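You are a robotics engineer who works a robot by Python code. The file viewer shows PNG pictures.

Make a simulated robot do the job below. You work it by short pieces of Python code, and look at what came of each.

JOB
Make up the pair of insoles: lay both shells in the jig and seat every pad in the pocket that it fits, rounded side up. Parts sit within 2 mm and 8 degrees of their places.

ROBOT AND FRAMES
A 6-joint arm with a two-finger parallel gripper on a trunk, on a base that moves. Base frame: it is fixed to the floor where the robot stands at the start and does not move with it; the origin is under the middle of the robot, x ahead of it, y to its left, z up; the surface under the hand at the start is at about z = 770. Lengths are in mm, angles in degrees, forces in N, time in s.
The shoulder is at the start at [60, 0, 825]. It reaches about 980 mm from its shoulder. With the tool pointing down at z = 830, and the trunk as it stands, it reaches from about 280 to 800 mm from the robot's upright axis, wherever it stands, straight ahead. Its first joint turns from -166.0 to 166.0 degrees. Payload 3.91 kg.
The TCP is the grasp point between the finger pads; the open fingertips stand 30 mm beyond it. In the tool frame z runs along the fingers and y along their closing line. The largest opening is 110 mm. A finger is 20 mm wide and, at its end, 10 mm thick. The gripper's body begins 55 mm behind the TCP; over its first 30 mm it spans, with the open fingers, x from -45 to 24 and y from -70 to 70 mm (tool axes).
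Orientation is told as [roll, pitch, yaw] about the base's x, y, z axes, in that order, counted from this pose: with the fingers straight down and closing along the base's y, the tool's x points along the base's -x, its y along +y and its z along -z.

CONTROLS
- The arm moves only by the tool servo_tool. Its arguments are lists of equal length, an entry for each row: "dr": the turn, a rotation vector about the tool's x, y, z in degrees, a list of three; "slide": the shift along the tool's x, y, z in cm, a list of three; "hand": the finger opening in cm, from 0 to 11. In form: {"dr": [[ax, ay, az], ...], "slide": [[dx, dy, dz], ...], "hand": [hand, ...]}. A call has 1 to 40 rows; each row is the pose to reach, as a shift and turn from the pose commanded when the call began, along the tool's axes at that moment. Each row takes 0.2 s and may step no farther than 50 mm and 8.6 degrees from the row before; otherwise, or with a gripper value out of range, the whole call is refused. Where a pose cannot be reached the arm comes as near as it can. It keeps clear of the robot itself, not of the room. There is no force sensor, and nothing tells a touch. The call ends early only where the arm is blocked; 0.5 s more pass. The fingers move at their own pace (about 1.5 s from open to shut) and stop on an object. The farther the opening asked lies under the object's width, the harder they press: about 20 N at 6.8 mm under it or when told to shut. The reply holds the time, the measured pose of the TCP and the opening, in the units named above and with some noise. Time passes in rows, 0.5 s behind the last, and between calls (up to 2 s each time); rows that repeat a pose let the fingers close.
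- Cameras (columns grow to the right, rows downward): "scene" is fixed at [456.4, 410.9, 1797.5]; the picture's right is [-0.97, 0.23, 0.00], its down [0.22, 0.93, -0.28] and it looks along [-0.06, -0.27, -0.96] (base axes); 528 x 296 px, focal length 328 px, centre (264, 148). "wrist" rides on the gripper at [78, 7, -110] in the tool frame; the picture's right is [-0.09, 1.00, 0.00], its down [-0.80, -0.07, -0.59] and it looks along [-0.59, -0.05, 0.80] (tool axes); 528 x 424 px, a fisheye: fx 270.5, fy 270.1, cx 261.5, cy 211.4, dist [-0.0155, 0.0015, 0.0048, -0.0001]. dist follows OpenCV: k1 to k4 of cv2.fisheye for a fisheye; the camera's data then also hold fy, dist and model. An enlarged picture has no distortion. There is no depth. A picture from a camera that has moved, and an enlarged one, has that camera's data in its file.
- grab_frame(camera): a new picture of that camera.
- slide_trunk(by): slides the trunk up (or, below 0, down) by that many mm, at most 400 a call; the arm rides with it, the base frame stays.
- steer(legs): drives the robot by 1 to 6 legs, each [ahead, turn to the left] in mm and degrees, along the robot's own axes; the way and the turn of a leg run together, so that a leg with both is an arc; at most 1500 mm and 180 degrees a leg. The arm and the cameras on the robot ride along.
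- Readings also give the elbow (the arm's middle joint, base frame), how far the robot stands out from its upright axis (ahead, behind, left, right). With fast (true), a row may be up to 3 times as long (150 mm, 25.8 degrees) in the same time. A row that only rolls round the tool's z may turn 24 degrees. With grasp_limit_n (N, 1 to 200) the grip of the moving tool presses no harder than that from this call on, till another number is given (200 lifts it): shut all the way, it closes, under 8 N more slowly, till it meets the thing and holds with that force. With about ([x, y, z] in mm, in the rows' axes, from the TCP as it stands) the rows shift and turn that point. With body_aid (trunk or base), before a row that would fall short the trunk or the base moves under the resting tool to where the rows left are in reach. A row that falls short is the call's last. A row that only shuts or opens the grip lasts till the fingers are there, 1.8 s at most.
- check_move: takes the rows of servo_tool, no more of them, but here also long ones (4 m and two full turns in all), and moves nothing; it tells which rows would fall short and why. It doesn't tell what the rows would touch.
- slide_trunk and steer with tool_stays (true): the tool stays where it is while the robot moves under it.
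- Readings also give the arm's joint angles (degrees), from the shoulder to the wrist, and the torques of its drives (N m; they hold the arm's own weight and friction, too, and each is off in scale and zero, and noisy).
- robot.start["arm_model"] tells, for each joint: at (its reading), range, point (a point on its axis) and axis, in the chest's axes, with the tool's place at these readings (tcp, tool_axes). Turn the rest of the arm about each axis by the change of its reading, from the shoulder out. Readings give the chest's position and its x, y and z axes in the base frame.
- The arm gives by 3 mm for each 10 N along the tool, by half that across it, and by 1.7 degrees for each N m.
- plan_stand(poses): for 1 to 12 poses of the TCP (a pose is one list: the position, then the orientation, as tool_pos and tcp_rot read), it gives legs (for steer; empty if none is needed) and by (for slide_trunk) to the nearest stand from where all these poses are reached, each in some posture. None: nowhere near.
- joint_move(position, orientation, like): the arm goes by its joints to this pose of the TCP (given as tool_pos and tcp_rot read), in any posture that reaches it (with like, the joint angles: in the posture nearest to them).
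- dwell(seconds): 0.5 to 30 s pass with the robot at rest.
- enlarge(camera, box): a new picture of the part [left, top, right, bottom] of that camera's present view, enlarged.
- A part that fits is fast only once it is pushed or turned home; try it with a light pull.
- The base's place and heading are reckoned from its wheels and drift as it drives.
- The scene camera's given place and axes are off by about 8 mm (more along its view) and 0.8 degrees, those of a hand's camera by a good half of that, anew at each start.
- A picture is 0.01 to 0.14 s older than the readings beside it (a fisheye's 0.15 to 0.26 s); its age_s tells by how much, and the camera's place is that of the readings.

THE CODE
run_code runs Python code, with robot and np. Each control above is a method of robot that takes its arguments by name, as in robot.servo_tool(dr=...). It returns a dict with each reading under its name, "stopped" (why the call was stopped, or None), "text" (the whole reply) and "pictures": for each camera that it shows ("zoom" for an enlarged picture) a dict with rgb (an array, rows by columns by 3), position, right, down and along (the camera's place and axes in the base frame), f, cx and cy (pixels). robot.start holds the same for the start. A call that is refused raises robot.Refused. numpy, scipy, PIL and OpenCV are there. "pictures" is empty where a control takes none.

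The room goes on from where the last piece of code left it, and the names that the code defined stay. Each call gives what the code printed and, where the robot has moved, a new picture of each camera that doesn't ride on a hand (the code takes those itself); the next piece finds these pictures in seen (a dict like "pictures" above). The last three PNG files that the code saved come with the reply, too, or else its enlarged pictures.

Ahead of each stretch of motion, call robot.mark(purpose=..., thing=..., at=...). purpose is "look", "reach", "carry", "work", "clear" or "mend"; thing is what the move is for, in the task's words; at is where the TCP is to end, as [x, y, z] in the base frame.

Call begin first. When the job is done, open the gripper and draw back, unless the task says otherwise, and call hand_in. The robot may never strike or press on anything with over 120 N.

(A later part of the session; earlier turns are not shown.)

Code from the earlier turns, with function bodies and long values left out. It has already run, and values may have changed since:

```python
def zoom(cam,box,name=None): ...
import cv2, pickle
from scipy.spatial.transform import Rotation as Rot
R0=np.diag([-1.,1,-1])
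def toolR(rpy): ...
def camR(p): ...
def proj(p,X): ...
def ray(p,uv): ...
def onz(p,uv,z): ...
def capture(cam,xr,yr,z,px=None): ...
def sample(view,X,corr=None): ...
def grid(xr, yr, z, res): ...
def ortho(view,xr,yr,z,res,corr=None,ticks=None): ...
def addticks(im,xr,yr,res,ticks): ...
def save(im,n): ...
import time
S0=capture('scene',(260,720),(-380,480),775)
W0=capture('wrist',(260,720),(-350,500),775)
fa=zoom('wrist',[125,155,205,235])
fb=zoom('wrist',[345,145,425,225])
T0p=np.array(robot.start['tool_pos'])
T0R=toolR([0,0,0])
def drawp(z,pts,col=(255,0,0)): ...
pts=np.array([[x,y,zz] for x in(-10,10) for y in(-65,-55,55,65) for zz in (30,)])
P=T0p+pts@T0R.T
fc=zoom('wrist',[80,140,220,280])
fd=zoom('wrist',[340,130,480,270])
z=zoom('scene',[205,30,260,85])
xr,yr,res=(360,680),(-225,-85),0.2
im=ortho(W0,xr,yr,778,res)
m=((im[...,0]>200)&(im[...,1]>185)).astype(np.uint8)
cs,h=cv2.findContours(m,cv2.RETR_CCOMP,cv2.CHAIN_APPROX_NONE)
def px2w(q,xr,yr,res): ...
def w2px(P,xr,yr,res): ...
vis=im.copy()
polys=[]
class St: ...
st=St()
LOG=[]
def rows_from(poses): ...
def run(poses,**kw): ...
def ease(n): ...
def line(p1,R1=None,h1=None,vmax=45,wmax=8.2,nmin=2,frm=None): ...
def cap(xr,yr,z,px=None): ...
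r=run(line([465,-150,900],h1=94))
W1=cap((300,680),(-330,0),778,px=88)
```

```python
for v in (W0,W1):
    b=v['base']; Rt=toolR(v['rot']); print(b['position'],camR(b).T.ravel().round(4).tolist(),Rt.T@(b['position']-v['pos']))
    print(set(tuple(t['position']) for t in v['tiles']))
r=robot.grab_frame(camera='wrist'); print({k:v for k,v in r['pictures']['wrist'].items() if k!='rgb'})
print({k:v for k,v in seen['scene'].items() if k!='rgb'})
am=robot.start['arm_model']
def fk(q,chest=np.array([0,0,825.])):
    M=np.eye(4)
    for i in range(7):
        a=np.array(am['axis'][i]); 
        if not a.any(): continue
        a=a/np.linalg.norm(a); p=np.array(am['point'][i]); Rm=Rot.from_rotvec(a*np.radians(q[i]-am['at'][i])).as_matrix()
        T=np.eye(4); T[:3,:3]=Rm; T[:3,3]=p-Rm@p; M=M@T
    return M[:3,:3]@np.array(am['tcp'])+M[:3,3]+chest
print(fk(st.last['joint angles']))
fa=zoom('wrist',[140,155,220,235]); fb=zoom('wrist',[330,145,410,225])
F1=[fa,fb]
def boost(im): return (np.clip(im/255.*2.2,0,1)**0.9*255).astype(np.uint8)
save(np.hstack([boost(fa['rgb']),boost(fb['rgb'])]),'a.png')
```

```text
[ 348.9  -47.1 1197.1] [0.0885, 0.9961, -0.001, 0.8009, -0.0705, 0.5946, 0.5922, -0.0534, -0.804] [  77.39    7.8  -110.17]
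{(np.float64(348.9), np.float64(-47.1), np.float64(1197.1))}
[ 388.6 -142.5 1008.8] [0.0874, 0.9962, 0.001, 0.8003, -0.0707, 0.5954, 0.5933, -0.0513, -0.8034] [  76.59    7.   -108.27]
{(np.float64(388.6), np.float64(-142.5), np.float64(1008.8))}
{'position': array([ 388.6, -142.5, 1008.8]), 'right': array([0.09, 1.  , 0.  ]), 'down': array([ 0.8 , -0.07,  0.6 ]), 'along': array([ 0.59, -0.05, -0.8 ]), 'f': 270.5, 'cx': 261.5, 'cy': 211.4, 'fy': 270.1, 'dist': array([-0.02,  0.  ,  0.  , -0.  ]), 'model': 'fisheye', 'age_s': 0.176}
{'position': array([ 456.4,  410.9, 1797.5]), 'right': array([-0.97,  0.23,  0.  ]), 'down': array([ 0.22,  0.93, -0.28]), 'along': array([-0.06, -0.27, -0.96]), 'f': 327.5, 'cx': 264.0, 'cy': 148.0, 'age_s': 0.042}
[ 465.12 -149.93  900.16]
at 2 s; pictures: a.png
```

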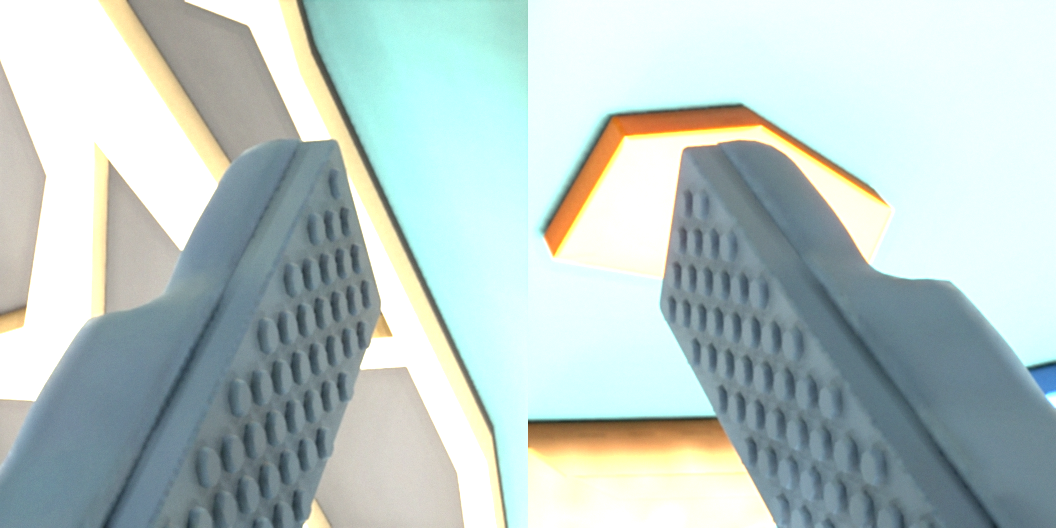

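```python
from scipy.optimize import least_squares
from scipy.ndimage import gaussian_filter1d
def ccw(P):
    P=np.array(P,float); a=np.sum(P[:,0]*np.roll(P[:,1],-1)-P[:,1]*np.roll(P[:,0],-1)); return P if a>0 else P[::-1].copy()
SH=dict(
 out=[[667.6,-155.0],[663.8,-126.8],[637.4,-105.0],[581.2,-99.0],[480.8,-113.6],[414.6,-113.0],[393.6,-118.2],[381.4,-130.6],[377.2,-149.2],[381.2,-169.6],[393.0,-181.8],[415.0,-187.4],[492.8,-189.2],[572.8,-204.6],[616.8,-202.2],[651.0,-184.4]],
 blue=[[425.8,-146.0],[425.8,-154.2],[422.6,-161.8],[417.0,-167.2],[409.6,-170.2],[401.4,-170.0],[394.4,-167.0],[388.6,-161.2],[385.6,-153.8],[385.8,-145.6],[388.8,-138.6],[394.6,-132.8],[401.6,-130.0],[410.0,-130.0],[417.0,-133.0],[422.6,-138.6]],
 scork=[[466.8,-119.2],[466.2,-147.2],[439.2,-147.0],[430.0,-136.0],[430.6,-118.6]],
 grey=[[476.8,-183.4],[429.6,-182.2],[429.8,-164.8],[441.2,-153.8],[459.8,-154.2]],
 lcork=[[541.8,-111.5],[537.2,-129.2],[507.8,-143.4],[471.6,-142.6],[472.4,-119.0]],
 green=[[544.0,-193.7],[484.6,-183.8],[471.2,-159.6],[544.2,-180.2]],
 red=[[570.4,-154.0],[564.6,-166.8],[551.4,-171.8],[502.0,-153.2],[552.8,-135.4],[565.4,-141.2]],
 yellow=[[608.2,-108.2],[606.0,-136.0],[578.0,-142.0],[552.6,-124.4],[551.2,-109.4],[578.2,-104.4]],
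 orange=[[609.8,-196.2],[575.2,-199.2],[550.0,-194.6],[550.0,-179.3],[579.6,-165.8],[603.4,-170.2]],
 purple=[[630.8,-111.2],[647.8,-123.2],[653.8,-142.8],[630.6,-188.6],[617.2,-192.2],[613.2,-112.2]])
SH={k:ccw(np.array(v)-[520,-150]) for k,v in SH.items()}
def place(P,pose,mir=False):
    P=np.array(P,float)
    if mir: P=(P*[1,-1])[::-1]
    c,s=np.cos(np.radians(pose[2])),np.sin(np.radians(pose[2])); return P@np.array([[c,s],[-s,c]])+np.array(pose[:2])
def offset(P,d):
    e=np.roll(P,-1,0)-P; e=e/np.linalg.norm(e,axis=1,keepdims=True); n=np.stack([e[:,1],-e[:,0]],1); m=np.roll(n,1,0)
    return P+d*(n+m)/(1+np.sum(n*m,1))[:,None]
def mk(cam):
    Rc,pc=cam
    def f(t):
        q=dict(t); q['position']=pc; q['right'],q['down'],q['along']=Rc.T; return q
    return f
def orthR(M): U,_,Vt=np.linalg.svd(M); return U@Vt
HE=[orthR(R0.T@(camR(W0['base'])+camR(W1['base']))/2),np.array([77.5,7.2,-109.6])]
def camof(p,R,he=None): he=he or HE; return (R@he[0],p+R@he[1])
def isfinger(c): return (c[...,2]>c[...,0]+8)&(c[...,2]>c[...,1]+3)&(c[...,0]<125)
def edges(view,cam,P,z,feat,sign,rng=2.0,step=2.0,trim=1.5,ming=12,ok=None,sel=None,sig=0.15):
    """P ccw polygon; sign=+1: feature higher inside. returns edge idx, rays in camera frame, strength"""
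    idx=[];pts=[];ns=[]
    for i in range(len(P)):
        if sel is not None and i not in sel: continue
        a,b=P[i],P[(i+1)%len(P)]; L=np.linalg.norm(b-a); e=(b-a)/L; k=max(2,int((L-2*trim)/step)+1)
        for s in np.linspace(min(trim,L*.3),L-min(trim,L*.3),k): idx.append(i); pts.append(a+e*s); ns.append([e[1],-e[0]])
    if not idx: return np.zeros(0,int),np.zeros((0,3)),np.zeros(0)
    idx=np.array(idx);pts=np.array(pts);ns=np.array(ns); ds=0.05; d=np.arange(-rng-1.2,rng+1.2,ds); ts=np.stack([-ns[:,1],ns[:,0]],1)
    C=0
    for o in(-0.4,0,0.4):
        X=pts[:,None]+ns[:,None]*d[None,:,None]+ts[:,None]*o; X=np.concatenate([X,np.full(X.shape[:2]+(1,),z)],-1)
        C=C+sample(view,X,mk(cam)).astype(float)/3
    F=feat(C); G=-sign*gaussian_filter1d(F,sig/ds,axis=1,order=1)/ds
    m=int(1.2/ds); j=np.argmax(G[:,m:-m],1)+m; ar=np.arange(len(j)); g=G[ar,j]
    good=(g>ming)&(j>m)&(j<len(d)-m-1)&(C.sum(-1).min(1)>0)
    dd=np.zeros(len(j))
    for a in ar:
        l=j[a];h=j[a]
        while l>0 and G[a,l-1]>0.55*g[a]: l-=1
        while h<len(d)-1 and G[a,h+1]>0.55*g[a]: h+=1
        wv=G[a,l:h+1]-0.55*g[a]; dd[a]=(wv*d[l:h+1]).sum()/wv.sum() if wv.sum()>0 else 0
    cin=C[ar,j-int(0.9/ds)];cout=C[ar,j+int(0.9/ds)]
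    if ok: good&=ok(cin,cout)
    X=np.c_[pts+ns*dd[:,None],np.full(len(j),z)]; rays=(X-cam[1])@cam[0]; rays/=np.linalg.norm(rays,axis=1,keepdims=True)
    return idx[good],rays[good],g[good]
def hit(cam,rays,z):
    d=rays@cam[0].T; return cam[1][:2]+d[:,:2]*((z-cam[1][2])/d[:,2])[:,None]
def eres(cam,idx,rays,P,z):
    X=hit(cam,rays,z); e=np.roll(P,-1,0)-P; e/=np.linalg.norm(e,axis=1,keepdims=True); n=np.stack([e[:,1],-e[:,0]],1)
    return np.sum((X-P[idx])*n[idx],1)
cream=lambda c:(c[...,0]>170)&(c[...,1]>150)&(c[...,0]>=c[...,2])
fcream=lambda C:0.5*C[...,0]+0.5*C[...,2]
def shell_edges(view,cam,pose,mir,z,rng,keys=None,**kw):
    out={}
    for k in keys or SH:
        P=place(SH[k],pose,mir)
        if k=='out': out[k]=edges(view,cam,P,z,fcream,1,rng,ok=lambda a,b:cream(a)&~isfinger(b),**kw)
        else: out[k]=edges(view,cam,P,z,fcream,-1,rng,ok=lambda a,b:cream(b)&~isfinger(a),**kw)
    return out
def fit_shell(view,cam,pose,mir,z,rngs=(3,1.2),keys=None,freez=False,verbose=True,step=2.0):
    x=np.array(list(pose)+[z],float)
    for rng in rngs:
        E=shell_edges(view,cam,x[:3],mir,x[3],rng,keys,step=step)
        def f(q): 
            zz=q[3] if freez else z
            return np.concatenate([eres(cam,E[k][0],E[k][1],place(SH[k],q[:3],mir),zz) for k in E]+[[1e-3*(q[3]-z)]])
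        s=least_squares(f,x,loss='soft_l1',f_scale=0.15); x=s.x
    if verbose: print('shell',x,'n',len(s.fun),'mad %.3f'%np.median(abs(s.fun)))
    return x,E
W0['c']=camof(np.array([426,-54.9,1087.]),R0); W1['c']=camof(np.array([465,-149.85,900.15]),R0); S0['c']=(orthR(camR(S0['base'])),S0['base']['position'])
for v,pr,pl in((W0,[520,-150,0],[519,-266,0]),(W1,[520.5,-147.5,0],[519.5,-263.5,0]),(S0,[522,-156,0],[522,-268,0])):
    v['R']=fit_shell(v,v['c'],pr,False,778,(4,3,1.5),freez=True); v['L']=fit_shell(v,v['c'],pl,True,778,(4,3,1.5),freez=True)
```

```text
shell [ 519.68 -150.01    0.01  777.92] n 980 mad 0.141
shell [ 518.72 -268.54   -1.2   777.85] n 790 mad 0.161
shell [ 517.78 -147.51    0.08  783.81] n 807 mad 0.121
shell [ 516.8  -266.02   -1.21  783.71] n 684 mad 0.136
shell [ 524.55 -169.34    1.12  754.11] n 929 mad 0.132
shell [ 526.   -289.42   -0.04  751.29] n 769 mad 0.135
at 2 s; pictures: none, as the robot has not moved
```

```python
def rc(t,uv): d=np.array([(uv[0]+.5-t['cx'])/t['f'],(uv[1]+.5-t['cy'])/t['f'],1.]); return d/np.linalg.norm(d)
f0a=zoom('wrist',[125,155,205,235]); f0b=zoom('wrist',[345,145,425,225])
FING=[(110,-1,1,rc(f0a,(355,154))),(110,-1,-1,rc(f0a,(401,313))),(110,1,1,rc(f0b,(139,151))),(110,1,-1,rc(f0b,(112,305))),
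      (94,-1,1,rc(F1[0],(336,140))),(94,-1,-1,rc(F1[0],(381,303))),(94,1,1,rc(F1[1],(155,148))),(94,1,-1,rc(F1[1],(132,303)))]
# rescale model
for k in SH: SH[k]=SH[k]*0.968
for v,z in((W0,791.3),(W1,791),(S0,787.5)):
    for s,mir in(('R',False),('L',True)):
        x=v[s][0]; c=v['c'][1]; pose=list(c[:2]+(x[:2]-c[:2])*0.968)+[x[2]]
        v[s]=fit_shell(v,v['c'],pose,mir,c[2]-(c[2]-x[3])*0.968,(2,1.2),freez=True)
fwood=lambda C:C[...,0]
def jig_edges(view,cam,pose,mir,z,rng,cl=0.8):
    return edges(view,cam,offset(place(SH['out'],pose,mir),cl),z,fwood,-1,rng,ok=lambda a,b:(b[...,0]>140)&(b[...,0]>b[...,2]+25)&~isfinger(a)&(a[...,0]<b[...,0]-35))
def fit_jig(view,cam,pose,mir,z,rngs=(4,2,1.2),cl=0.8,freez=False,freec=False):
    x=np.array(list(pose)+[z,cl],float)
    for rng in rngs:
        E=jig_edges(view,cam,x[:3],mir,x[3],rng,x[4])
        f=lambda q:np.r_[eres(cam,E[0],E[1],offset(place(SH['out'],q[:3],mir),q[4] if freec else cl),q[3] if freez else z),1e-3*(q[3]-z),1e-3*(q[4]-cl)]
        s=least_squares(f,x,loss='soft_l1',f_scale=0.15); x=s.x
    print('jig',x,'n',len(s.fun),'mad %.3f'%np.median(abs(s.fun))); return x,E
S0['JR']=fit_jig(S0,S0['c'],[459,256,0],False,785,(5,4,2,1.2),freez=True,freec=True)
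S0['JL']=fit_jig(S0,S0['c'],[458,383,0],True,785,(5,4,2,1.2),freez=True,freec=True)
W0['JR']=fit_jig(W0,W0['c'],[462,269,0],False,785,(5,4,2,1.2),freez=True,freec=True)
W0['JL']=fit_jig(W0,W0['c'],[462,396,0],True,785,(5,4,2,1.2),freez=True,freec=True)
```

```text
shell [ 514.21 -146.74    0.01  791.32] n 950 mad 0.136
shell [ 513.28 -261.48   -1.21  791.24] n 759 mad 0.156
shell [ 513.61 -147.35    0.08  791.03] n 784 mad 0.118
shell [ 512.66 -262.08   -1.21  790.93] n 660 mad 0.132
shell [ 522.37 -150.77    1.12  787.5 ] n 900 mad 0.126
shell [ 523.76 -266.92   -0.05  784.91] n 747 mad 0.130
jig [461.22 260.23   1.35 797.92   1.07] n 320 mad 0.083
jig [459.62 382.35   0.18 798.71   1.15] n 321 mad 0.084
jig [461.21 263.17   0.56 794.04   0.95] n 318 mad 0.085
jig [461.77 384.91  -0.52 794.35   0.78] n 318 mad 0.081
at 2 s; pictures: 097_zoom.png, 098_zoom.png
```

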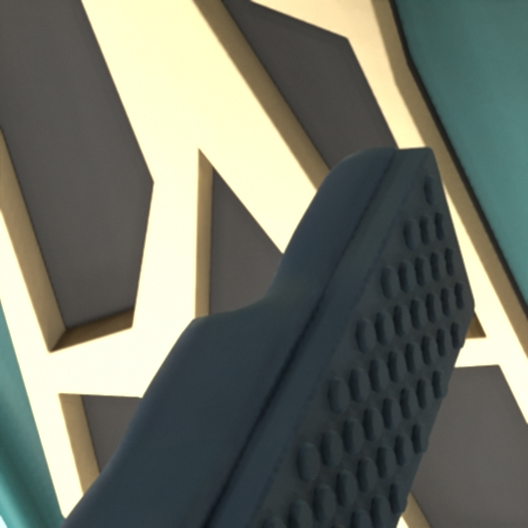

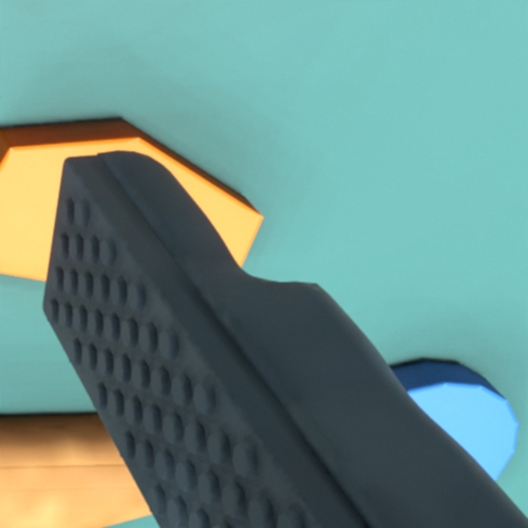

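```python
KEYS=list(SH)
def dcam(cam,x): return (Rot.from_rotvec(np.radians(x[:3])).as_matrix()@cam[0],cam[1]+x[3:6])
def BA(wviews,sviews,objs,obs,fing,freemodel=True,sp=0.25,sr=0.04,verbose=True):
    """objs: name->dict(pose,mir,z(name),kind); obs: list (view,objname,E)"""
    par={'he':np.zeros(6),'sc':np.zeros(6),'fg':np.array([10.,0,30]),'cl':np.array([CL]),'bw':np.zeros(2),'bs':np.zeros(2)}
    for i,v in enumerate(wviews): par['v%d'%i]=np.zeros(6)
    for n,o in objs.items(): par['o'+n]=np.array(o['pose'],float)
    for n in set(o['z'] for o in objs.values()): par['z'+n]=np.array([ZS[n]])
    if freemodel:
        for k in KEYS: par['m'+k]=SH[k].ravel().copy()
    names=list(par); sl={}; a=0
    for n in names: sl[n]=slice(a,a+len(par[n])); a+=len(par[n])
    x0=np.concatenate([par[n] for n in names]); vid={id(v):i for i,v in enumerate(wviews)}
    def unpack(x):
        g=lambda n:x[sl[n]]
        he=dcam(HE,g('he')); cams={}
        for i,v in enumerate(wviews):
            Rt,pt=dcam((v['T'][1],v['T'][0]),g('v%d'%i)); cams[id(v)]=camof(pt,Rt,he)
        for v in sviews: cams[id(v)]=dcam(SC,g('sc'))
        M={k:g('m'+k).reshape(-1,2) for k in KEYS} if freemodel else SH
        return g,he,cams,M
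    def f(x,split=False):
        g,he,cams,M=unpack(x); R_=[]
        for v,n,E in obs:
            o=objs[n]; z=g('z'+o['z'])[0]; cam=cams[id(v)]; isw=id(v) in vid
            dist=np.linalg.norm(cam[1]-np.r_[o['pose'][:2],z]); sg=(0.05+dist/4000) if isw else 0.15
            b=(g('bw')*dist/400 if isw else g('bs'))
            if o['kind']=='shell':
                rr=np.concatenate([eres(cam,E[k][0],E[k][1],place(M[k],g('o'+n),o['mir']),z)-(b[0] if k=='out' else -b[0]) for k in E])
            else: rr=eres(cam,E[0],E[1],offset(place(M['out'],g('o'+n),o['mir']),g('cl')[0]),z)+b[0]
            R_.append(rr if split else rr/(sg*3))
        if split: return R_
        fg=g('fg'); fr=[]
        for w_,sy,sx,ry in fing:
            X=np.array([sx*fg[0],sy*(w_/2+fg[1]),fg[2]]); d=(X-he[1])@he[0]; fr.append((d[:2]/d[2]-ry[:2]/ry[2])*d[2]/0.25)
        pri=[g('he')/[1,1,1,6,6,6],g('sc')/[2,2,2,20,20,20],(fg-[10,0,30])/[.5,.3,.2],g('bw')/0.2,g('bs')/0.2]
        pri+=[g('v%d'%i)/([sr]*3+[sp]*3) for i in range(len(wviews))]
        if freemodel: pri+=[(g('m'+k)-SH[k].ravel())/5 for k in KEYS]
        R_=np.concatenate(R_); R_=np.sign(R_)*np.sqrt(2*0.25*(np.sqrt(1+R_**2/0.25)-1))
        return np.concatenate([R_]+fr+pri)
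    s=least_squares(f,x0,method='lm' if 0 else 'trf',x_scale='jac',max_nfev=12)
    g,he,cams,M=unpack(s.x); cov=np.linalg.pinv(s.jac.T@s.jac); sd=np.sqrt(np.diag(cov))
    if verbose:
        for n in names:
            if n[0]!='m': print(n,g(n),'+-',sd[sl[n]])
        print('mad',[round(float(np.median(abs(r))),3) for r in f(s.x,True)]); print('he',he[1])
    return g,he,cams,M
CL=0.9; ZS={'tray':788.,'jig':795.}; SC=S0['c']
W0['T']=(np.array([426,-54.9,1087.]),R0); W1['T']=(np.array([465,-149.85,900.15]),R0)
OBJ={'R':dict(pose=[514,-147,0],mir=False,z='tray',kind='shell'),'L':dict(pose=[513,-262,-1.2],mir=True,z='tray',kind='shell'),
     'JR':dict(pose=[461,263,.5],mir=False,z='jig',kind='jig'),'JL':dict(pose=[461,385,-.5],mir=True,z='jig',kind='jig')}
obs=[(v,n,v[n][1]) for v in(W0,W1,S0) for n in OBJ if n in v]
t0=time.time(); g,he,cams,M=BA([W0,W1],[S0],OBJ,obs,FING); print(time.time()-t0)
```

```text
he [-0.03  0.33 -0.19 -1.51 -7.49  6.84] +- [0.03 0.04 0.1  0.45 0.2  0.8 ]
sc [ -0.61   0.06  -0.88   1.57   6.79 -13.41] +- [0.03 0.03 0.1  1.2  1.01 1.47]
fg [ 9.44  0.2  29.99] +- [0.11 0.29 0.2 ]
cl [1.16] +- [0.07]
bw [ 0.13 -0.  ] +- [0.03 0.2 ]
bs [ 0.06 -0.  ] +- [0.03 0.2 ]
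v0 [-0.02 -0.01 -0.01 -0.01 -0.26  0.09] +- [0.03 0.03 0.03 0.2  0.2  0.23]
v1 [ 0.02  0.01  0.    0.01  0.26 -0.09] +- [0.03 0.03 0.03 0.2  0.2  0.23]
oR [ 513.99 -154.02    0.27] +- [0.79 0.64 0.38]
oL [ 513.37 -268.91   -0.89] +- [0.83 0.69 0.38]
oJR [459.62 256.32   0.47] +- [0.99 0.86 0.38]
oJL [459.89 378.49  -0.7 ] +- [1.14 1.02 0.38]
zjig [786.19] +- [0.98]
ztray [782.93] +- [0.96]
mad [0.037, 0.024, 0.049, 0.099, 0.025, 0.028, 0.058, 0.056, 0.04, 0.045]
he [  75.99   -0.29 -102.76]
15.563534259796143
at 2 s; pictures: none, as the robot has not moved
```

```python
def apply(g,he,cams,M,views,objs):
    global HE,SH,CL,SC
    HE=list(he); SH={k:M[k].copy() for k in M}; CL=float(g('cl')[0]); SC=dcam(SC,g('sc'))
    for v in views: v['c']=cams[id(v)]
    for n in objs: objs[n]['pose']=g('o'+n).copy(); ZS[objs[n]['z']]=float(g('z'+objs[n]['z'])[0])
apply(g,he,cams,M,[W0,W1,S0],OBJ)
def depthprof(view,P,i,z,dz=(-16,4),t=(0.25,0.75)):
    a,b=P[i],P[(i+1)%len(P)]; s=np.linspace(*t,40); pts=a+(b-a)*s[:,None]; d=np.arange(dz[1],dz[0],-0.05)
    X=np.concatenate([np.repeat(pts[None],len(d),0),np.repeat((z+d)[:,None,None],40,1)],-1)
    C=sample(view,X,mk(view['c'])).astype(float).mean(1)
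    G=np.linalg.norm(gaussian_filter1d(C,4,axis=0,order=1),axis=1)/0.05
    from scipy.signal import find_peaks
    pk,_=find_peaks(G,height=6,distance=10); return [(round(d[j],1),int(G[j])) for j in pk]
def facing(view,P,inner):
    e=np.roll(P,-1,0)-P; L=np.linalg.norm(e,axis=1); n=np.stack([e[:,1],-e[:,0]],1)/L[:,None]; mid=P+e/2
    c=view['c'][1]; s=np.sum((c[:2]-mid)*n,1)/(c[2]-783)*(-1 if inner else 1); return s,L
for vn,v,n,k in(('W1',W1,'R','yellow'),('W1',W1,'R','purple'),('W0',W0,'R','purple'),('W1',W1,'L','scork'),('W1',W1,'L','out'),('S0',S0,'L','out'),('S0',S0,'L','yellow'),('W0',W0,'JR','j'),('W0',W0,'JL','j')):
    o=OBJ[n]; P=place(SH[k],o['pose'],o['mir']) if k!='j' else offset(place(SH['out'],o['pose'],o['mir']),CL)
    s,L=facing(v,P,k!='out')
    for i in np.where((s>0.4)&(L>20))[0][:4]: print(vn,n,k,i,round(s[i],2),depthprof(v,P,i,ZS[o['z']]))
print({k:v.round(1).tolist() for k,v in SH.items() if k=='out'})
```

```text
W1 R yellow 4 0.94 [(np.float64(-0.1), 306), (np.float64(-5.5), 18), (np.float64(-7.1), 18), (np.float64(-7.9), 54)]
W1 R purple 2 1.03 [(np.float64(2.7), 34), (np.float64(1.5), 36), (np.float64(-0.1), 83), (np.float64(-1.4), 8), (np.float64(-2.7), 7), (np.float64(-7.1), 57), (np.float64(-8.0), 39)]
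W0 R purple 2 0.74 [(np.float64(-0.0), 181), (np.float64(-3.9), 9), (np.float64(-4.6), 9), (np.float64(-7.0), 26), (np.float64(-8.4), 14)]
W1 L scork 4 0.67 [(np.float64(-0.1), 181), (np.float64(-4.3), 11), (np.float64(-5.4), 9), (np.float64(-7.3), 47), (np.float64(-8.6), 12)]
W1 L out 2 0.44 [(np.float64(3.4), 16), (np.float64(2.1), 15), (np.float64(-0.1), 166), (np.float64(-7.6), 77), (np.float64(-10.5), 69)]
S0 L out 0 0.49 [(np.float64(1.9), 9), (np.float64(-0.1), 147), (np.float64(-2.6), 6), (np.float64(-7.7), 57), (np.float64(-10.3), 75)]
S0 L out 1 0.62 [(np.float64(1.6), 9), (np.float64(-0.1), 173), (np.float64(-7.8), 61), (np.float64(-10.4), 78)]
S0 L out 2 0.64 [(np.float64(1.8), 8), (np.float64(-0.1), 165), (np.float64(-2.0), 6), (np.float64(-7.8), 63), (np.float64(-10.4), 85), (np.float64(-12.0), 6)]
S0 L out 3 0.65 [(np.float64(1.1), 36), (np.float64(-0.3), 119), (np.float64(-7.8), 68), (np.float64(-10.5), 80)]
S0 L yellow 4 0.7 [(np.float64(1.6), 10), (np.float64(-0.0), 176), (np.float64(-7.3), 41), (np.float64(-8.8), 6)]
S0 L yellow 5 0.74 [(np.float64(1.7), 10), (np.float64(-0.0), 179), (np.float64(-1.8), 7), (np.float64(-4.1), 6), (np.float64(-7.4), 41)]
W0 JR j 0 0.72 [(np.float64(-0.3), 160), (np.float64(-4.4), 60)]
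W0 JR j 1 1.03 [(np.float64(1.4), 11), (np.float64(-0.2), 183), (np.float64(-2.9), 8), (np.float64(-4.4), 57)]
W0 JR j 2 0.93 [(np.float64(-0.1), 163), (np.float64(-3.0), 8), (np.float64(-4.5), 49), (np.float64(-8.6), 7), (np.float64(-9.5), 8)]
W0 JR j 3 0.82 [(np.float64(-0.4), 139), (np.float64(-4.9), 45), (np.float64(-9.3), 6), (np.float64(-9.8), 6)]
W0 JL j 0 1.29 [(np.float64(1.5), 9), (np.float64(-0.2), 146), (np.float64(-4.4), 43)]
W0 JL j 1 1.22 [(np.float64(-0.2), 145), (np.float64(-4.5), 49), (np.float64(-8.2), 7)]
W0 JL j 2 1.11 [(np.float64(-0.1), 141), (np.float64(-4.5), 38)]
W0 JL j 3 1.16 [(np.float64(-0.2), 100), (np.float64(-4.4), 32)]
{'out': [[142.5, -4.6], [138.9, 22.5], [112.9, 43.8], [60.2, 49.3], [-34.6, 35.3], [-102.1, 35.9], [-122.2, 31.1], [-134.3, 19.1], [-138.5, 0.2], [-134.7, -18.9], [-122.8, -31.0], [-102.9, -36.2], [-26.7, -38.0], [51.6, -52.9], [94.0, -50.3], [126.2, -33.5]]}
at 2 s; pictures: none, as the robot has not moved
```

```python
def Ryaw(y): return toolR([0,0,y])
def shell_grasp(pose,mir):
    p=place(np.array([[-49.,-1.05]]),pose,mir)[0]; return p,pose[2]+(0.9 if mir else -0.9)
gp,gy=shell_grasp(OBJ['R']['pose'],False); print(gp,gy)
robot.mark(purpose='reach',thing='right shell',at=[gp[0],gp[1],808.5])
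r=run(line([gp[0],gp[1],828],Ryaw(gy),90,vmax=35))
def est_T():
    r=st.last; p=0.55*st.p+0.25*np.array(r['tool_pos'])+0.2*fk(r['joint angles']); return (p,st.R.copy())
def capv(xr,yr,z,px=88):
    v=cap(xr,yr,z,px); v['T']=est_T(); v['c']=camof(*v['T']); v['q']=st.last['joint angles']; return v
def ortho2(v,xr,yr,z,res,ticks=None): return ortho(v,xr,yr,z,res,mk(v['c']),ticks)
print(fk(r['joint angles']))
W2=capv((370,570),(-320,-90),783); print(len(W2['tiles']))
W2['R']=fit_shell(W2,W2['c'],OBJ['R']['pose'],False,ZS['tray'],(2,1.2),freez=True)
W2['L']=fit_shell(W2,W2['c'],OBJ['L']['pose'],True,ZS['tray'],(2,1.2),freez=True)
print(OBJ,ZS)
save(W2['base']['rgb'],'a.png')
save(ortho2(W2,(360,580),(-330,-80),783,0.25,ticks=20),'b.png')
```

```text
[ 465.  -155.3] -0.625495416410131
t 3.5 n 4 cmd [ 465.  -155.3  828. ] [ 0.    0.   -0.63] | got [466.9, -154.0, 827.4] [-0.1, 0.1, -0.5] w 90.2 stop None
[ 466.61 -153.72  827.2 ]
20
shell [ 513.05 -153.72    0.12  783.61] n 504 mad 0.060
shell [ 512.12 -268.53   -1.05  783.6 ] n 479 mad 0.099
{'R': {'pose': array([ 513.99, -154.02,    0.27]), 'mir': False, 'z': 'tray', 'kind': 'shell'}, 'L': {'pose': array([ 513.37, -268.91,   -0.89]), 'mir': True, 'z': 'tray', 'kind': 'shell'}, 'JR': {'pose': array([459.62, 256.32,   0.47]), 'mir': False, 'z': 'jig', 'kind': 'jig'}, 'JL': {'pose': array([459.89, 378.49,  -0.7 ]), 'mir': True, 'z': 'jig', 'kind': 'jig'}} {'tray': 782.9331547350043, 'jig': 786.1948905805588}
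at 3 s; pictures: scene, a.png, b.png
```

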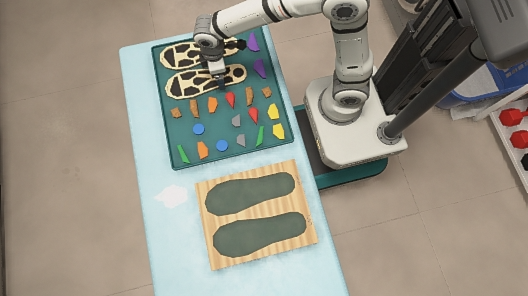

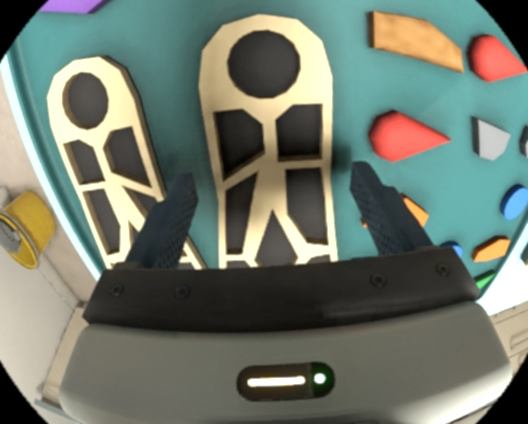

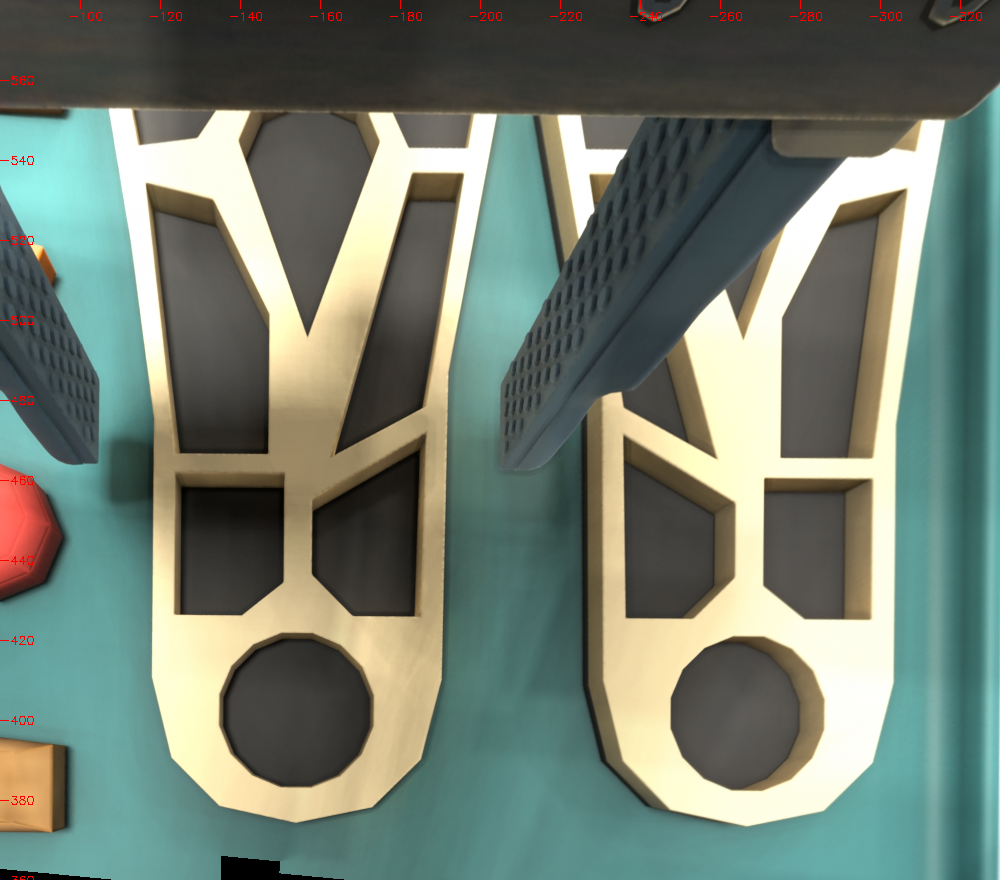

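```python
def est_T():
    r=st.last; p=0.55*np.array(r['tool_pos'])+0.45*fk(r['joint angles'])
    Rr=toolR(r['tcp_rot']); return (p,Rr)
W2['T']=est_T(); W2['c']=camof(*W2['T'])
W1['T']=(np.array([465.05,-149.7,900.3]),toolR([0,0.05,0])); W0['T']=(np.array([426,-54.9,1087.]),toolR([0,0.03,0]))
for v in (W0,W1,W2,S0):
    for n in('R','L'): v[n]=fit_shell(v,v['c'],OBJ[n]['pose'],OBJ[n]['mir'],ZS['tray'],(2,1.0),freez=False,verbose=False)
obs=[(v,n,v[n][1]) for v in(W0,W1,W2,S0) for n in OBJ if n in v]
g,he,cams,M=BA([W0,W1,W2],[S0],OBJ,obs,FING,sp=0.5,sr=0.08)
```

```text
he [-0.04 -0.04 -0.06  0.02 -0.19  0.2 ] +- [0.05 0.05 0.11 0.46 0.24 0.8 ]
sc [ 0.01 -0.01  0.05 -0.79 -0.96 -1.57] +- [0.03 0.03 0.11 1.35 1.35 1.93]
fg [ 9.43  0.15 30.  ] +- [0.11 0.29 0.2 ]
cl [1.12] +- [0.05]
bw [ 0.1 -0. ] +- [0.02 0.2 ]
bs [ 0.04 -0.  ] +- [0.02 0.2 ]
v0 [-0.04 -0.   -0.01 -0.02 -0.02 -0.12] +- [0.05 0.05 0.05 0.33 0.34 0.44]
v1 [-0.01  0.01 -0.   -0.01  0.66 -0.02] +- [0.05 0.05 0.05 0.3  0.3  0.31]
v2 [ 0.05 -0.01  0.01  0.   -0.63  0.14] +- [0.05 0.05 0.05 0.3  0.3  0.38]
oR [ 513.81 -153.44    0.33] +- [0.84 0.67 0.39]
oL [ 513.3  -268.05   -0.84] +- [0.88 0.75 0.39]
oJR [459.17 255.92   0.53] +- [1.1  1.08 0.39]
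oJL [459.32 377.83  -0.65] +- [1.28 1.31 0.39]
zjig [786.83] +- [1.04]
ztray [783.51] +- [1.03]
mad [0.038, 0.024, 0.054, 0.098, 0.03, 0.025, 0.024, 0.033, 0.058, 0.058, 0.04, 0.045]
he [  76.02   -0.48 -102.56]
at 3 s; pictures: none, as the robot has not moved
```

```python
apply(g,he,cams,M,[W0,W1,W2,S0],OBJ)
print(W2['base']['position']-Ryaw(-0.6)@np.array([77.5,7.2,-109.6]),set(tuple(t['position']) for t in W2['tiles']))
print(st.last['text'])
def tool_of(cam): Rt=cam[0]@HE[0].T; return cam[1]-Rt@HE[1],Rt
def rpyof(R): return Rot.from_matrix(R@R0).as_euler('xyz',degrees=True)
p,Rt=tool_of(W2['c']); print(p,rpyof(Rt))
gp,gy=shell_grasp(OBJ['R']['pose'],False); print(gp,gy)
```

```text
[ 466.52 -153.01  828.9 ] {(np.float64(389.1), np.float64(-145.0), np.float64(938.5))}
time: 3.5
tool_pos: [466.9, -154.0, 827.4]
tcp_rot: [-0.1, 0.1, -0.5]
grip_width: 90.2
joint angles: [20.7, 10.4, 0.0, 114.3, 0.0, 55.4, -20.3]
joint torques: [-0.51, -12.33, 0.24, -7.17, -0.09, 0.01, 0.06]
elbow: [164.0, -39.3, 1211.5]
joints allow a turn about the tool's z of: [190.0, -150.0]
trunk travel left (down, up): [-250.0, 360.0]
robot x, y, heading: [0.8, -0.6, 0.0]
stands out: [522.0, 260.0, 263.0, 263.0]
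chest position: [0.4, -0.5, 824.3]
chest axes: [[1.0, 0.0, 0.0], [0.0, 1.0, -0.0001], [0.0, 0.0001, 1.0]]
[ 466.77 -154.5   827.45] [-0.05  0.09 -0.49]
[ 464.82 -154.77] -0.5714471156851231
at 3 s; pictures: none, as the robot has not moved
```

```python
def locate(v,objs,rngs=(2.5,1.0),keys=None,step=2.5,sr=0.08,verbose=True):
    """camera pose from shell/jig edges with known poses; returns true tool pose"""
    T=v['T']; x=np.zeros(6)
    def cam(x): Rt,pt=dcam((T[1],T[0]),x); return camof(pt,Rt)
    for rng in rngs:
        c=cam(x); obs=[]
        for n in objs:
            o=OBJ[n]; z=ZS[o['z']]
            if o['kind']=='shell':
                E=shell_edges(v,c,o['pose'],o['mir'],z,rng,keys.get(n) if keys else None,step=step)
                for k in E: obs.append((E[k][0],E[k][1],offset(place(SH[k],o['pose'],o['mir']),0.04 if k=='out' else -0.04),z))
            else:
                E=jig_edges(v,c,o['pose'],o['mir'],z,rng,CL); obs.append((E[0],E[1],offset(place(SH['out'],o['pose'],o['mir']),CL-0.05),z))
        def f(x):
            c=cam(x); rr=np.concatenate([eres(c,*o) for o in obs])/0.3
            rr=np.sign(rr)*np.sqrt(0.25*np.log1p(rr**2/0.25))
            return np.r_[rr,x[:3]/[sr,sr,0.3],x[3:]/[2,2,1]]
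        s=least_squares(f,x); x=s.x
    v['c']=cam(x); p,Rt=tool_of(v['c']); rr=np.concatenate([eres(v['c'],*o) for o in obs])
    if verbose: print('locate',p,rpyof(Rt),'dev',x,'n',len(rr),'mad %.3f'%np.median(abs(rr)))
    return p,Rt
robot.mark(purpose='reach',thing='right shell',at=[gp[0],gp[1],809])
r=run(line([gp[0]-0.3,gp[1],809.2],Ryaw(gy),86,vmax=10))
W3=capv((390,520),(-200,-110),783); locate(W3,['R'])
save(W3['base']['rgb'],'a.png')
```

```text
t 4.6 n 4 cmd [ 464.52 -154.77  809.2 ] [ 0.    0.   -0.57] | got [465.7, -154.6, 809.6] [-0.1, 0.1, -0.5] w 85.9 stop None
locate [ 466.06 -154.05  809.74] [-0.08  0.08 -0.49] dev [ 0.02 -0.02  0.01  0.23  0.41  0.11] n 284 mad 0.026
at 5 s; pictures: scene, a.png
```

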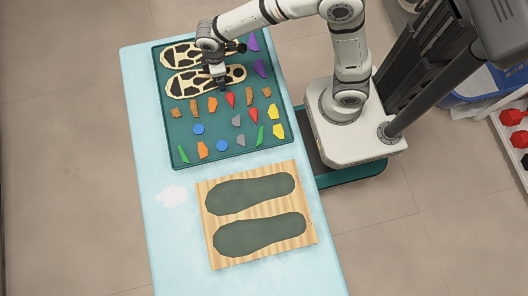

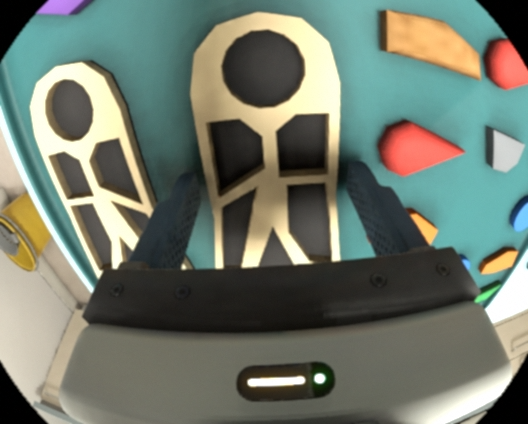

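```python
p=st.p+[0,0,-1.0]
r=run([(p,st.R,80),(p,st.R,64)])
W4=capv((390,520),(-200,-110),783); locate(W4,['R'])
za=zoom('wrist',[165,145,245,225]); zb=zoom('wrist',[300,140,380,220]); save(np.hstack([za['rgb'],zb['rgb']]),'a.png')
```

```text
t 5.3 n 2 cmd [ 464.52 -154.77  808.2 ] [ 0.    0.   -0.57] | got [465.2, -153.9, 808.8] [-0.1, 0.1, -0.5] w 72.3 stop None
locate [ 464.85 -154.69  807.42] [-0.09  0.08 -0.23] dev [ 0.01 -0.02  0.27 -0.11 -0.84 -1.03] n 257 mad 0.023
at 5 s; pictures: scene, a.png
```

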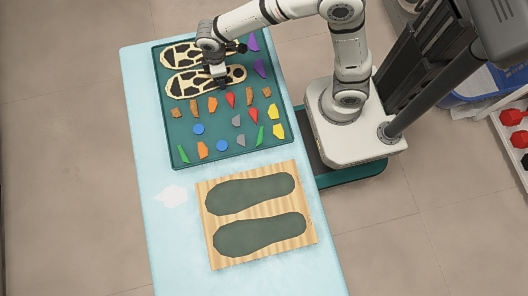

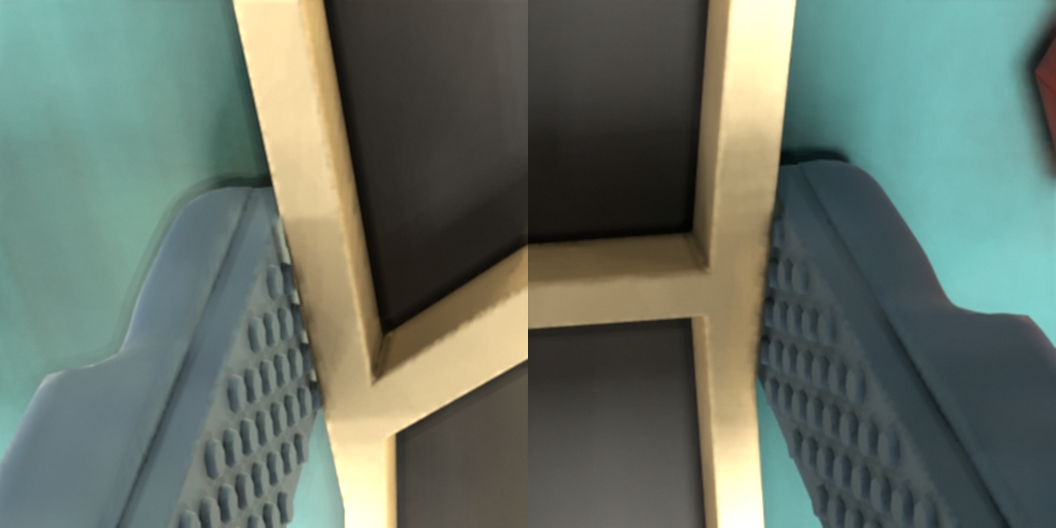

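```python
from scipy.special import comb
def prof(n,a=0.3,b=0.42):
    t=np.linspace(0,1,2001); v=np.minimum(1,np.minimum(np.sin(np.minimum(t/a,1)*np.pi/2),np.sin(np.minimum((1-t)/b,1)*np.pi/2)**1.5))
    s=np.cumsum(v); s=(s-s[0])/(s[-1]-s[0]); return np.interp(np.arange(1,n+1)/n,t,s),1/v.mean()
def arc(p1,yaw1,h1=None,top=None,vmax=46,wmax=8.2,hstart=0.0,frm=None):
    p0,Ra,h0=frm if frm else (st.p,st.R,st.hand); p1=np.array(p1,float); h1=h0 if h1 is None else h1
    y0=rpyof(Ra)[2]; top=top or max(p0[2],p1[2])+40
    C=np.array([p0,[*p0[:2],(p0[2]+top)/2],[*p0[:2],top+8],[*p1[:2],top+8],[*p1[:2],(p1[2]+top)/2],p1])
    u=np.linspace(0,1,600); B=np.stack([comb(5,i)*u**i*(1-u)**(5-i) for i in range(6)],1); P=B@C; fr=B[:,3:].sum(1); Y=y0+(yaw1-y0)*fr
    c=np.r_[0,np.cumsum(np.maximum(np.linalg.norm(np.diff(P,axis=0),axis=1)/vmax,abs(np.diff(Y))/wmax))]
    _,pk=prof(10); n=int(np.ceil(c[-1]*pk*1.02)); s,_=prof(n); out=[]
    for si in s:
        ui=np.interp(si*c[-1],c,u); out.append((np.array([np.interp(ui,u,P[:,k]) for k in range(3)]),Ryaw(np.interp(ui,u,Y)),h1 if np.interp(ui,u,fr)>=hstart else h0))
    return out
def inhand(v,mir,guess,rngs=(3,1.2),keys=None):
    """6-dof pose of held shell. guess=(tool pos, tool R) in the shell's frame (top face z=0)"""
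    x=np.zeros(6)
    def cam(x): Rt,pt=dcam((guess[1],guess[0]),x); return camof(pt,Rt)
    for rng in rngs:
        E=shell_edges(v,cam(x),[0,0,0],mir,0.,rng,keys or ['blue','scork','grey','lcork','green','red'],step=2)
        def f(x):
            c=cam(x); rr=np.concatenate([eres(c,E[k][0],E[k][1],offset(place(SH[k],[0,0,0],mir),0.03 if k=='out' else -0.03),0.) for k in E])/0.1
            return np.r_[np.sign(rr)*np.sqrt(np.log1p(rr**2)),x/5]
        s=least_squares(f,x); x=s.x
    Rt,pt=dcam((guess[1],guess[0]),x); print('inhand tool',pt,rpyof(Rt),'n',len(s.fun),'mad %.3f'%(np.median(abs(s.fun))*.1)); return pt,Rt
G=inhand(W4,False,(np.array([-49,-1,24.]),Ryaw(-0.6)))
def tool_for(G,pose,z):
    Rz=Rot.from_euler('z',pose[2],degrees=True).as_matrix(); return np.r_[pose[:2],z]+Rz@G[0],Rz@G[1]
ZTOP=ZS['jig']-4.3+10
tp,tR=tool_for(G,OBJ['JR']['pose'],ZTOP); print(tp,rpyof(tR))
robot.mark(purpose='carry',thing='right shell',at=list(tp))
r=run(arc(tp+[0,0,16],rpyof(tR)[2],top=875,vmax=42))
W5=capv((310,520),(190,440),787); print(len(W5['tiles']))
G=inhand(W5,False,G); locate(W5,['JL'],(3,1.2))
save(W5['base']['rgb'],'a.png'); save(ortho2(W5,(290,530),(180,460),ZS['jig'],0.3,ticks=20),'b.png')
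```

```text
inhand tool [-48.99  -1.03  23.9 ] [ 0.02  0.04 -0.55] n 212 mad 0.020
[410.19 254.44 816.43] [ 0.02  0.04 -0.02]
t 8.8 n 16 cmd [410.19 254.44 832.43] [ 0.    0.   -0.02] | got [409.4, 255.5, 833.0] [0.1, 0.1, 0.0] w 71.9 stop None
20
inhand tool [-49.04  -1.    23.85] [ 0.06  0.08 -0.55] n 234 mad 0.019
locate [410.33 257.01 833.23] [0.08 0.1  0.05] dev [-0.02  0.    0.05  0.86  1.65 -0.14] n 168 mad 0.020
at 9 s; pictures: scene, a.png, b.png
```

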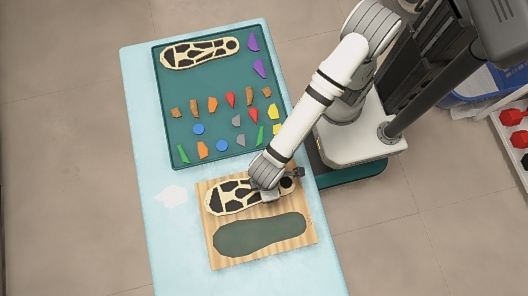

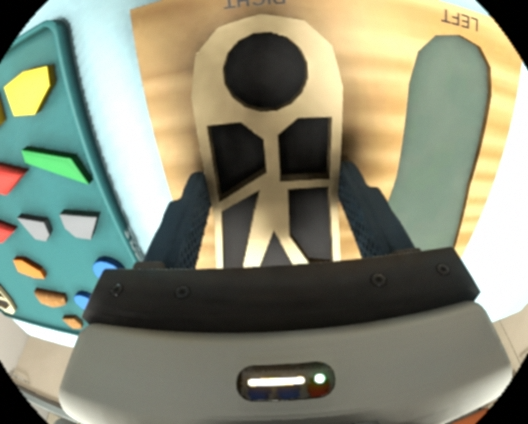

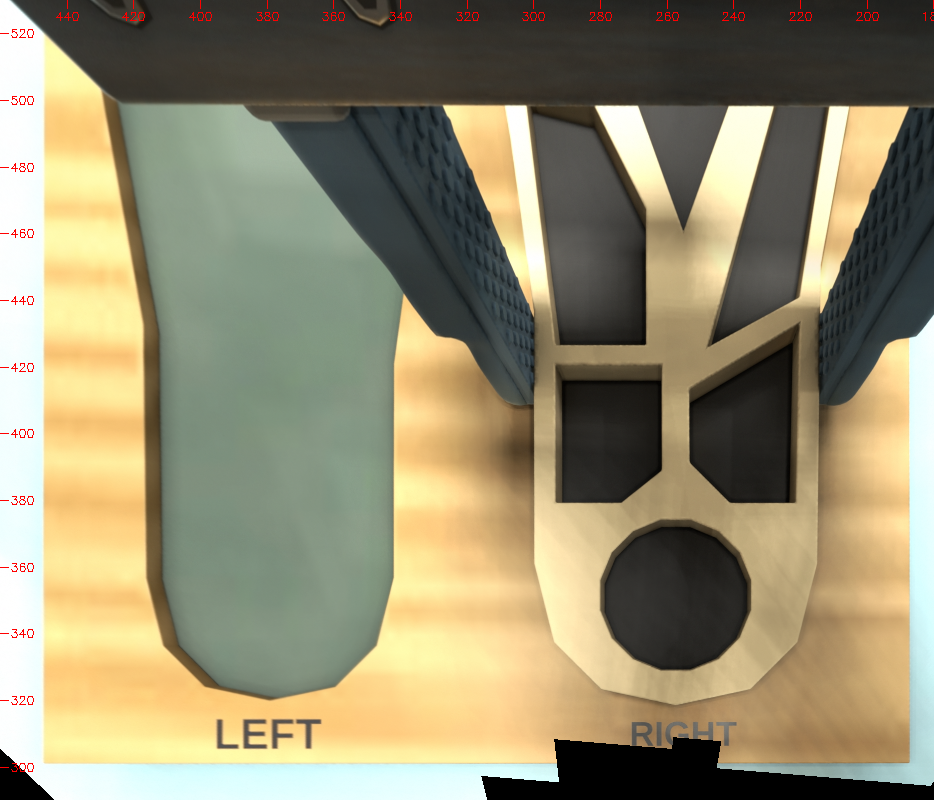

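```python
tp,tR=tool_for(G,OBJ['JR']['pose'],ZTOP)
pn,Rn=tool_of(W5['c'])
def corr_move(pn,Rn,pd,Rd,gain=1.0,**kw):
    d=pd-pn; dy=rpyof(Rd)[2]-rpyof(Rn)[2]; dy=(dy+180)%360-180; print('corr',d,round(dy,2))
    return line(st.p+d*[gain,gain,1],Ryaw(rpyof(st.R)[2]+dy),**kw)
r=run(corr_move(pn,Rn,tp+[0,0.5,6.5],tR,vmax=8,nmin=3))
W6=capv((310,520),(330,440),787); locate(W6,['JL'],(3,1.2)); print(tp,rpyof(tR))
```

```text
corr [ -0.19  -2.04 -10.35] -0.08
t 9.8 n 3 cmd [410.   252.4  822.08] [ 0.   0.  -0.1] | got [409.6, 252.3, 823.1] [0.1, 0.1, 0.0] w 71.9 stop None
locate [410.74 253.95 822.01] [0.06 0.09 0.03] dev [-0.04 -0.01  0.03  0.9   1.43 -0.98] n 172 mad 0.023
[410.14 254.47 816.38] [ 0.06  0.08 -0.02]
at 10 s; pictures: scene, 180_zoom.png, 181_zoom.png, 182_zoom.png
```

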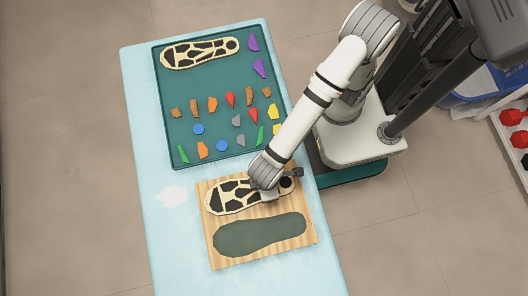

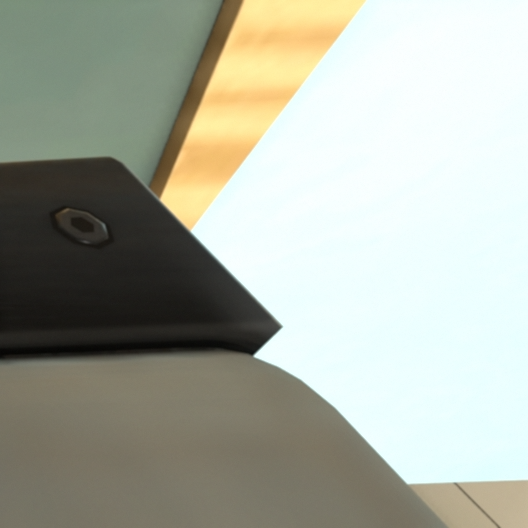

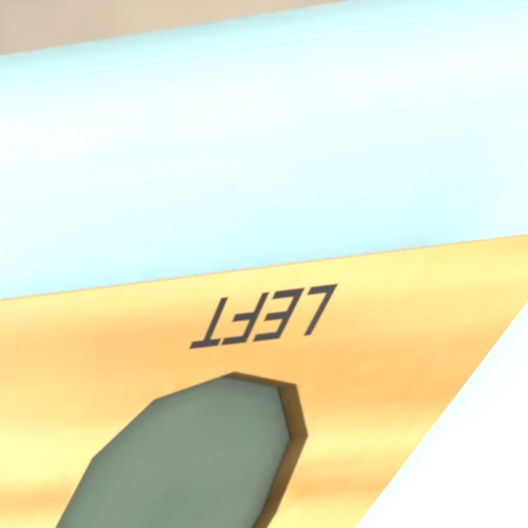

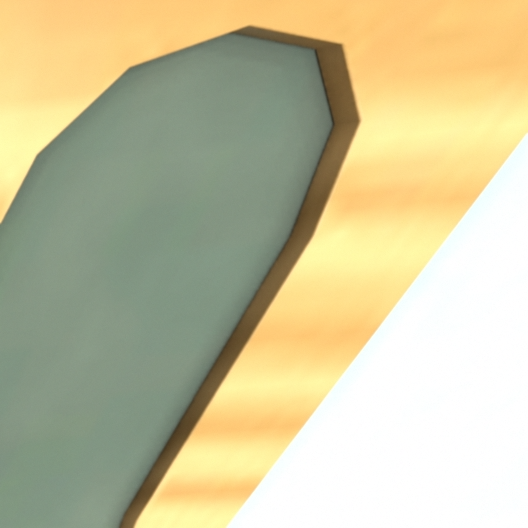

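```python
pn,Rn=tool_of(W6['c'])
r=run(corr_move(pn,Rn,np.r_[tp[:2],817.0],tR,gain=0.7,vmax=4,nmin=3))
W7=capv((310,500),(210,420),787); locate(W7,['JL'],(3,1.2)); G2=inhand(W7,False,G)
save(ortho2(W7,(290,500),(190,440),ZS['jig'],0.25,ticks=20),'a.png')
```

```text
corr [-0.61  0.52 -5.01] -0.05
t 10.5 n 3 cmd [409.58 252.76 817.07] [ 0.    0.   -0.15] | got [408.9, 252.2, 819.3] [0.0, 0.0, 0.0] w 71.9 stop None
locate [410.66 253.45 820.27] [0.03 0.   0.05] dev [0.03 0.   0.05 1.35 0.99 0.81] n 174 mad 0.028
inhand tool [-49.07  -1.01  23.91] [ 0.07  0.05 -0.55] n 233 mad 0.025
at 11 s; pictures: scene, a.png
```

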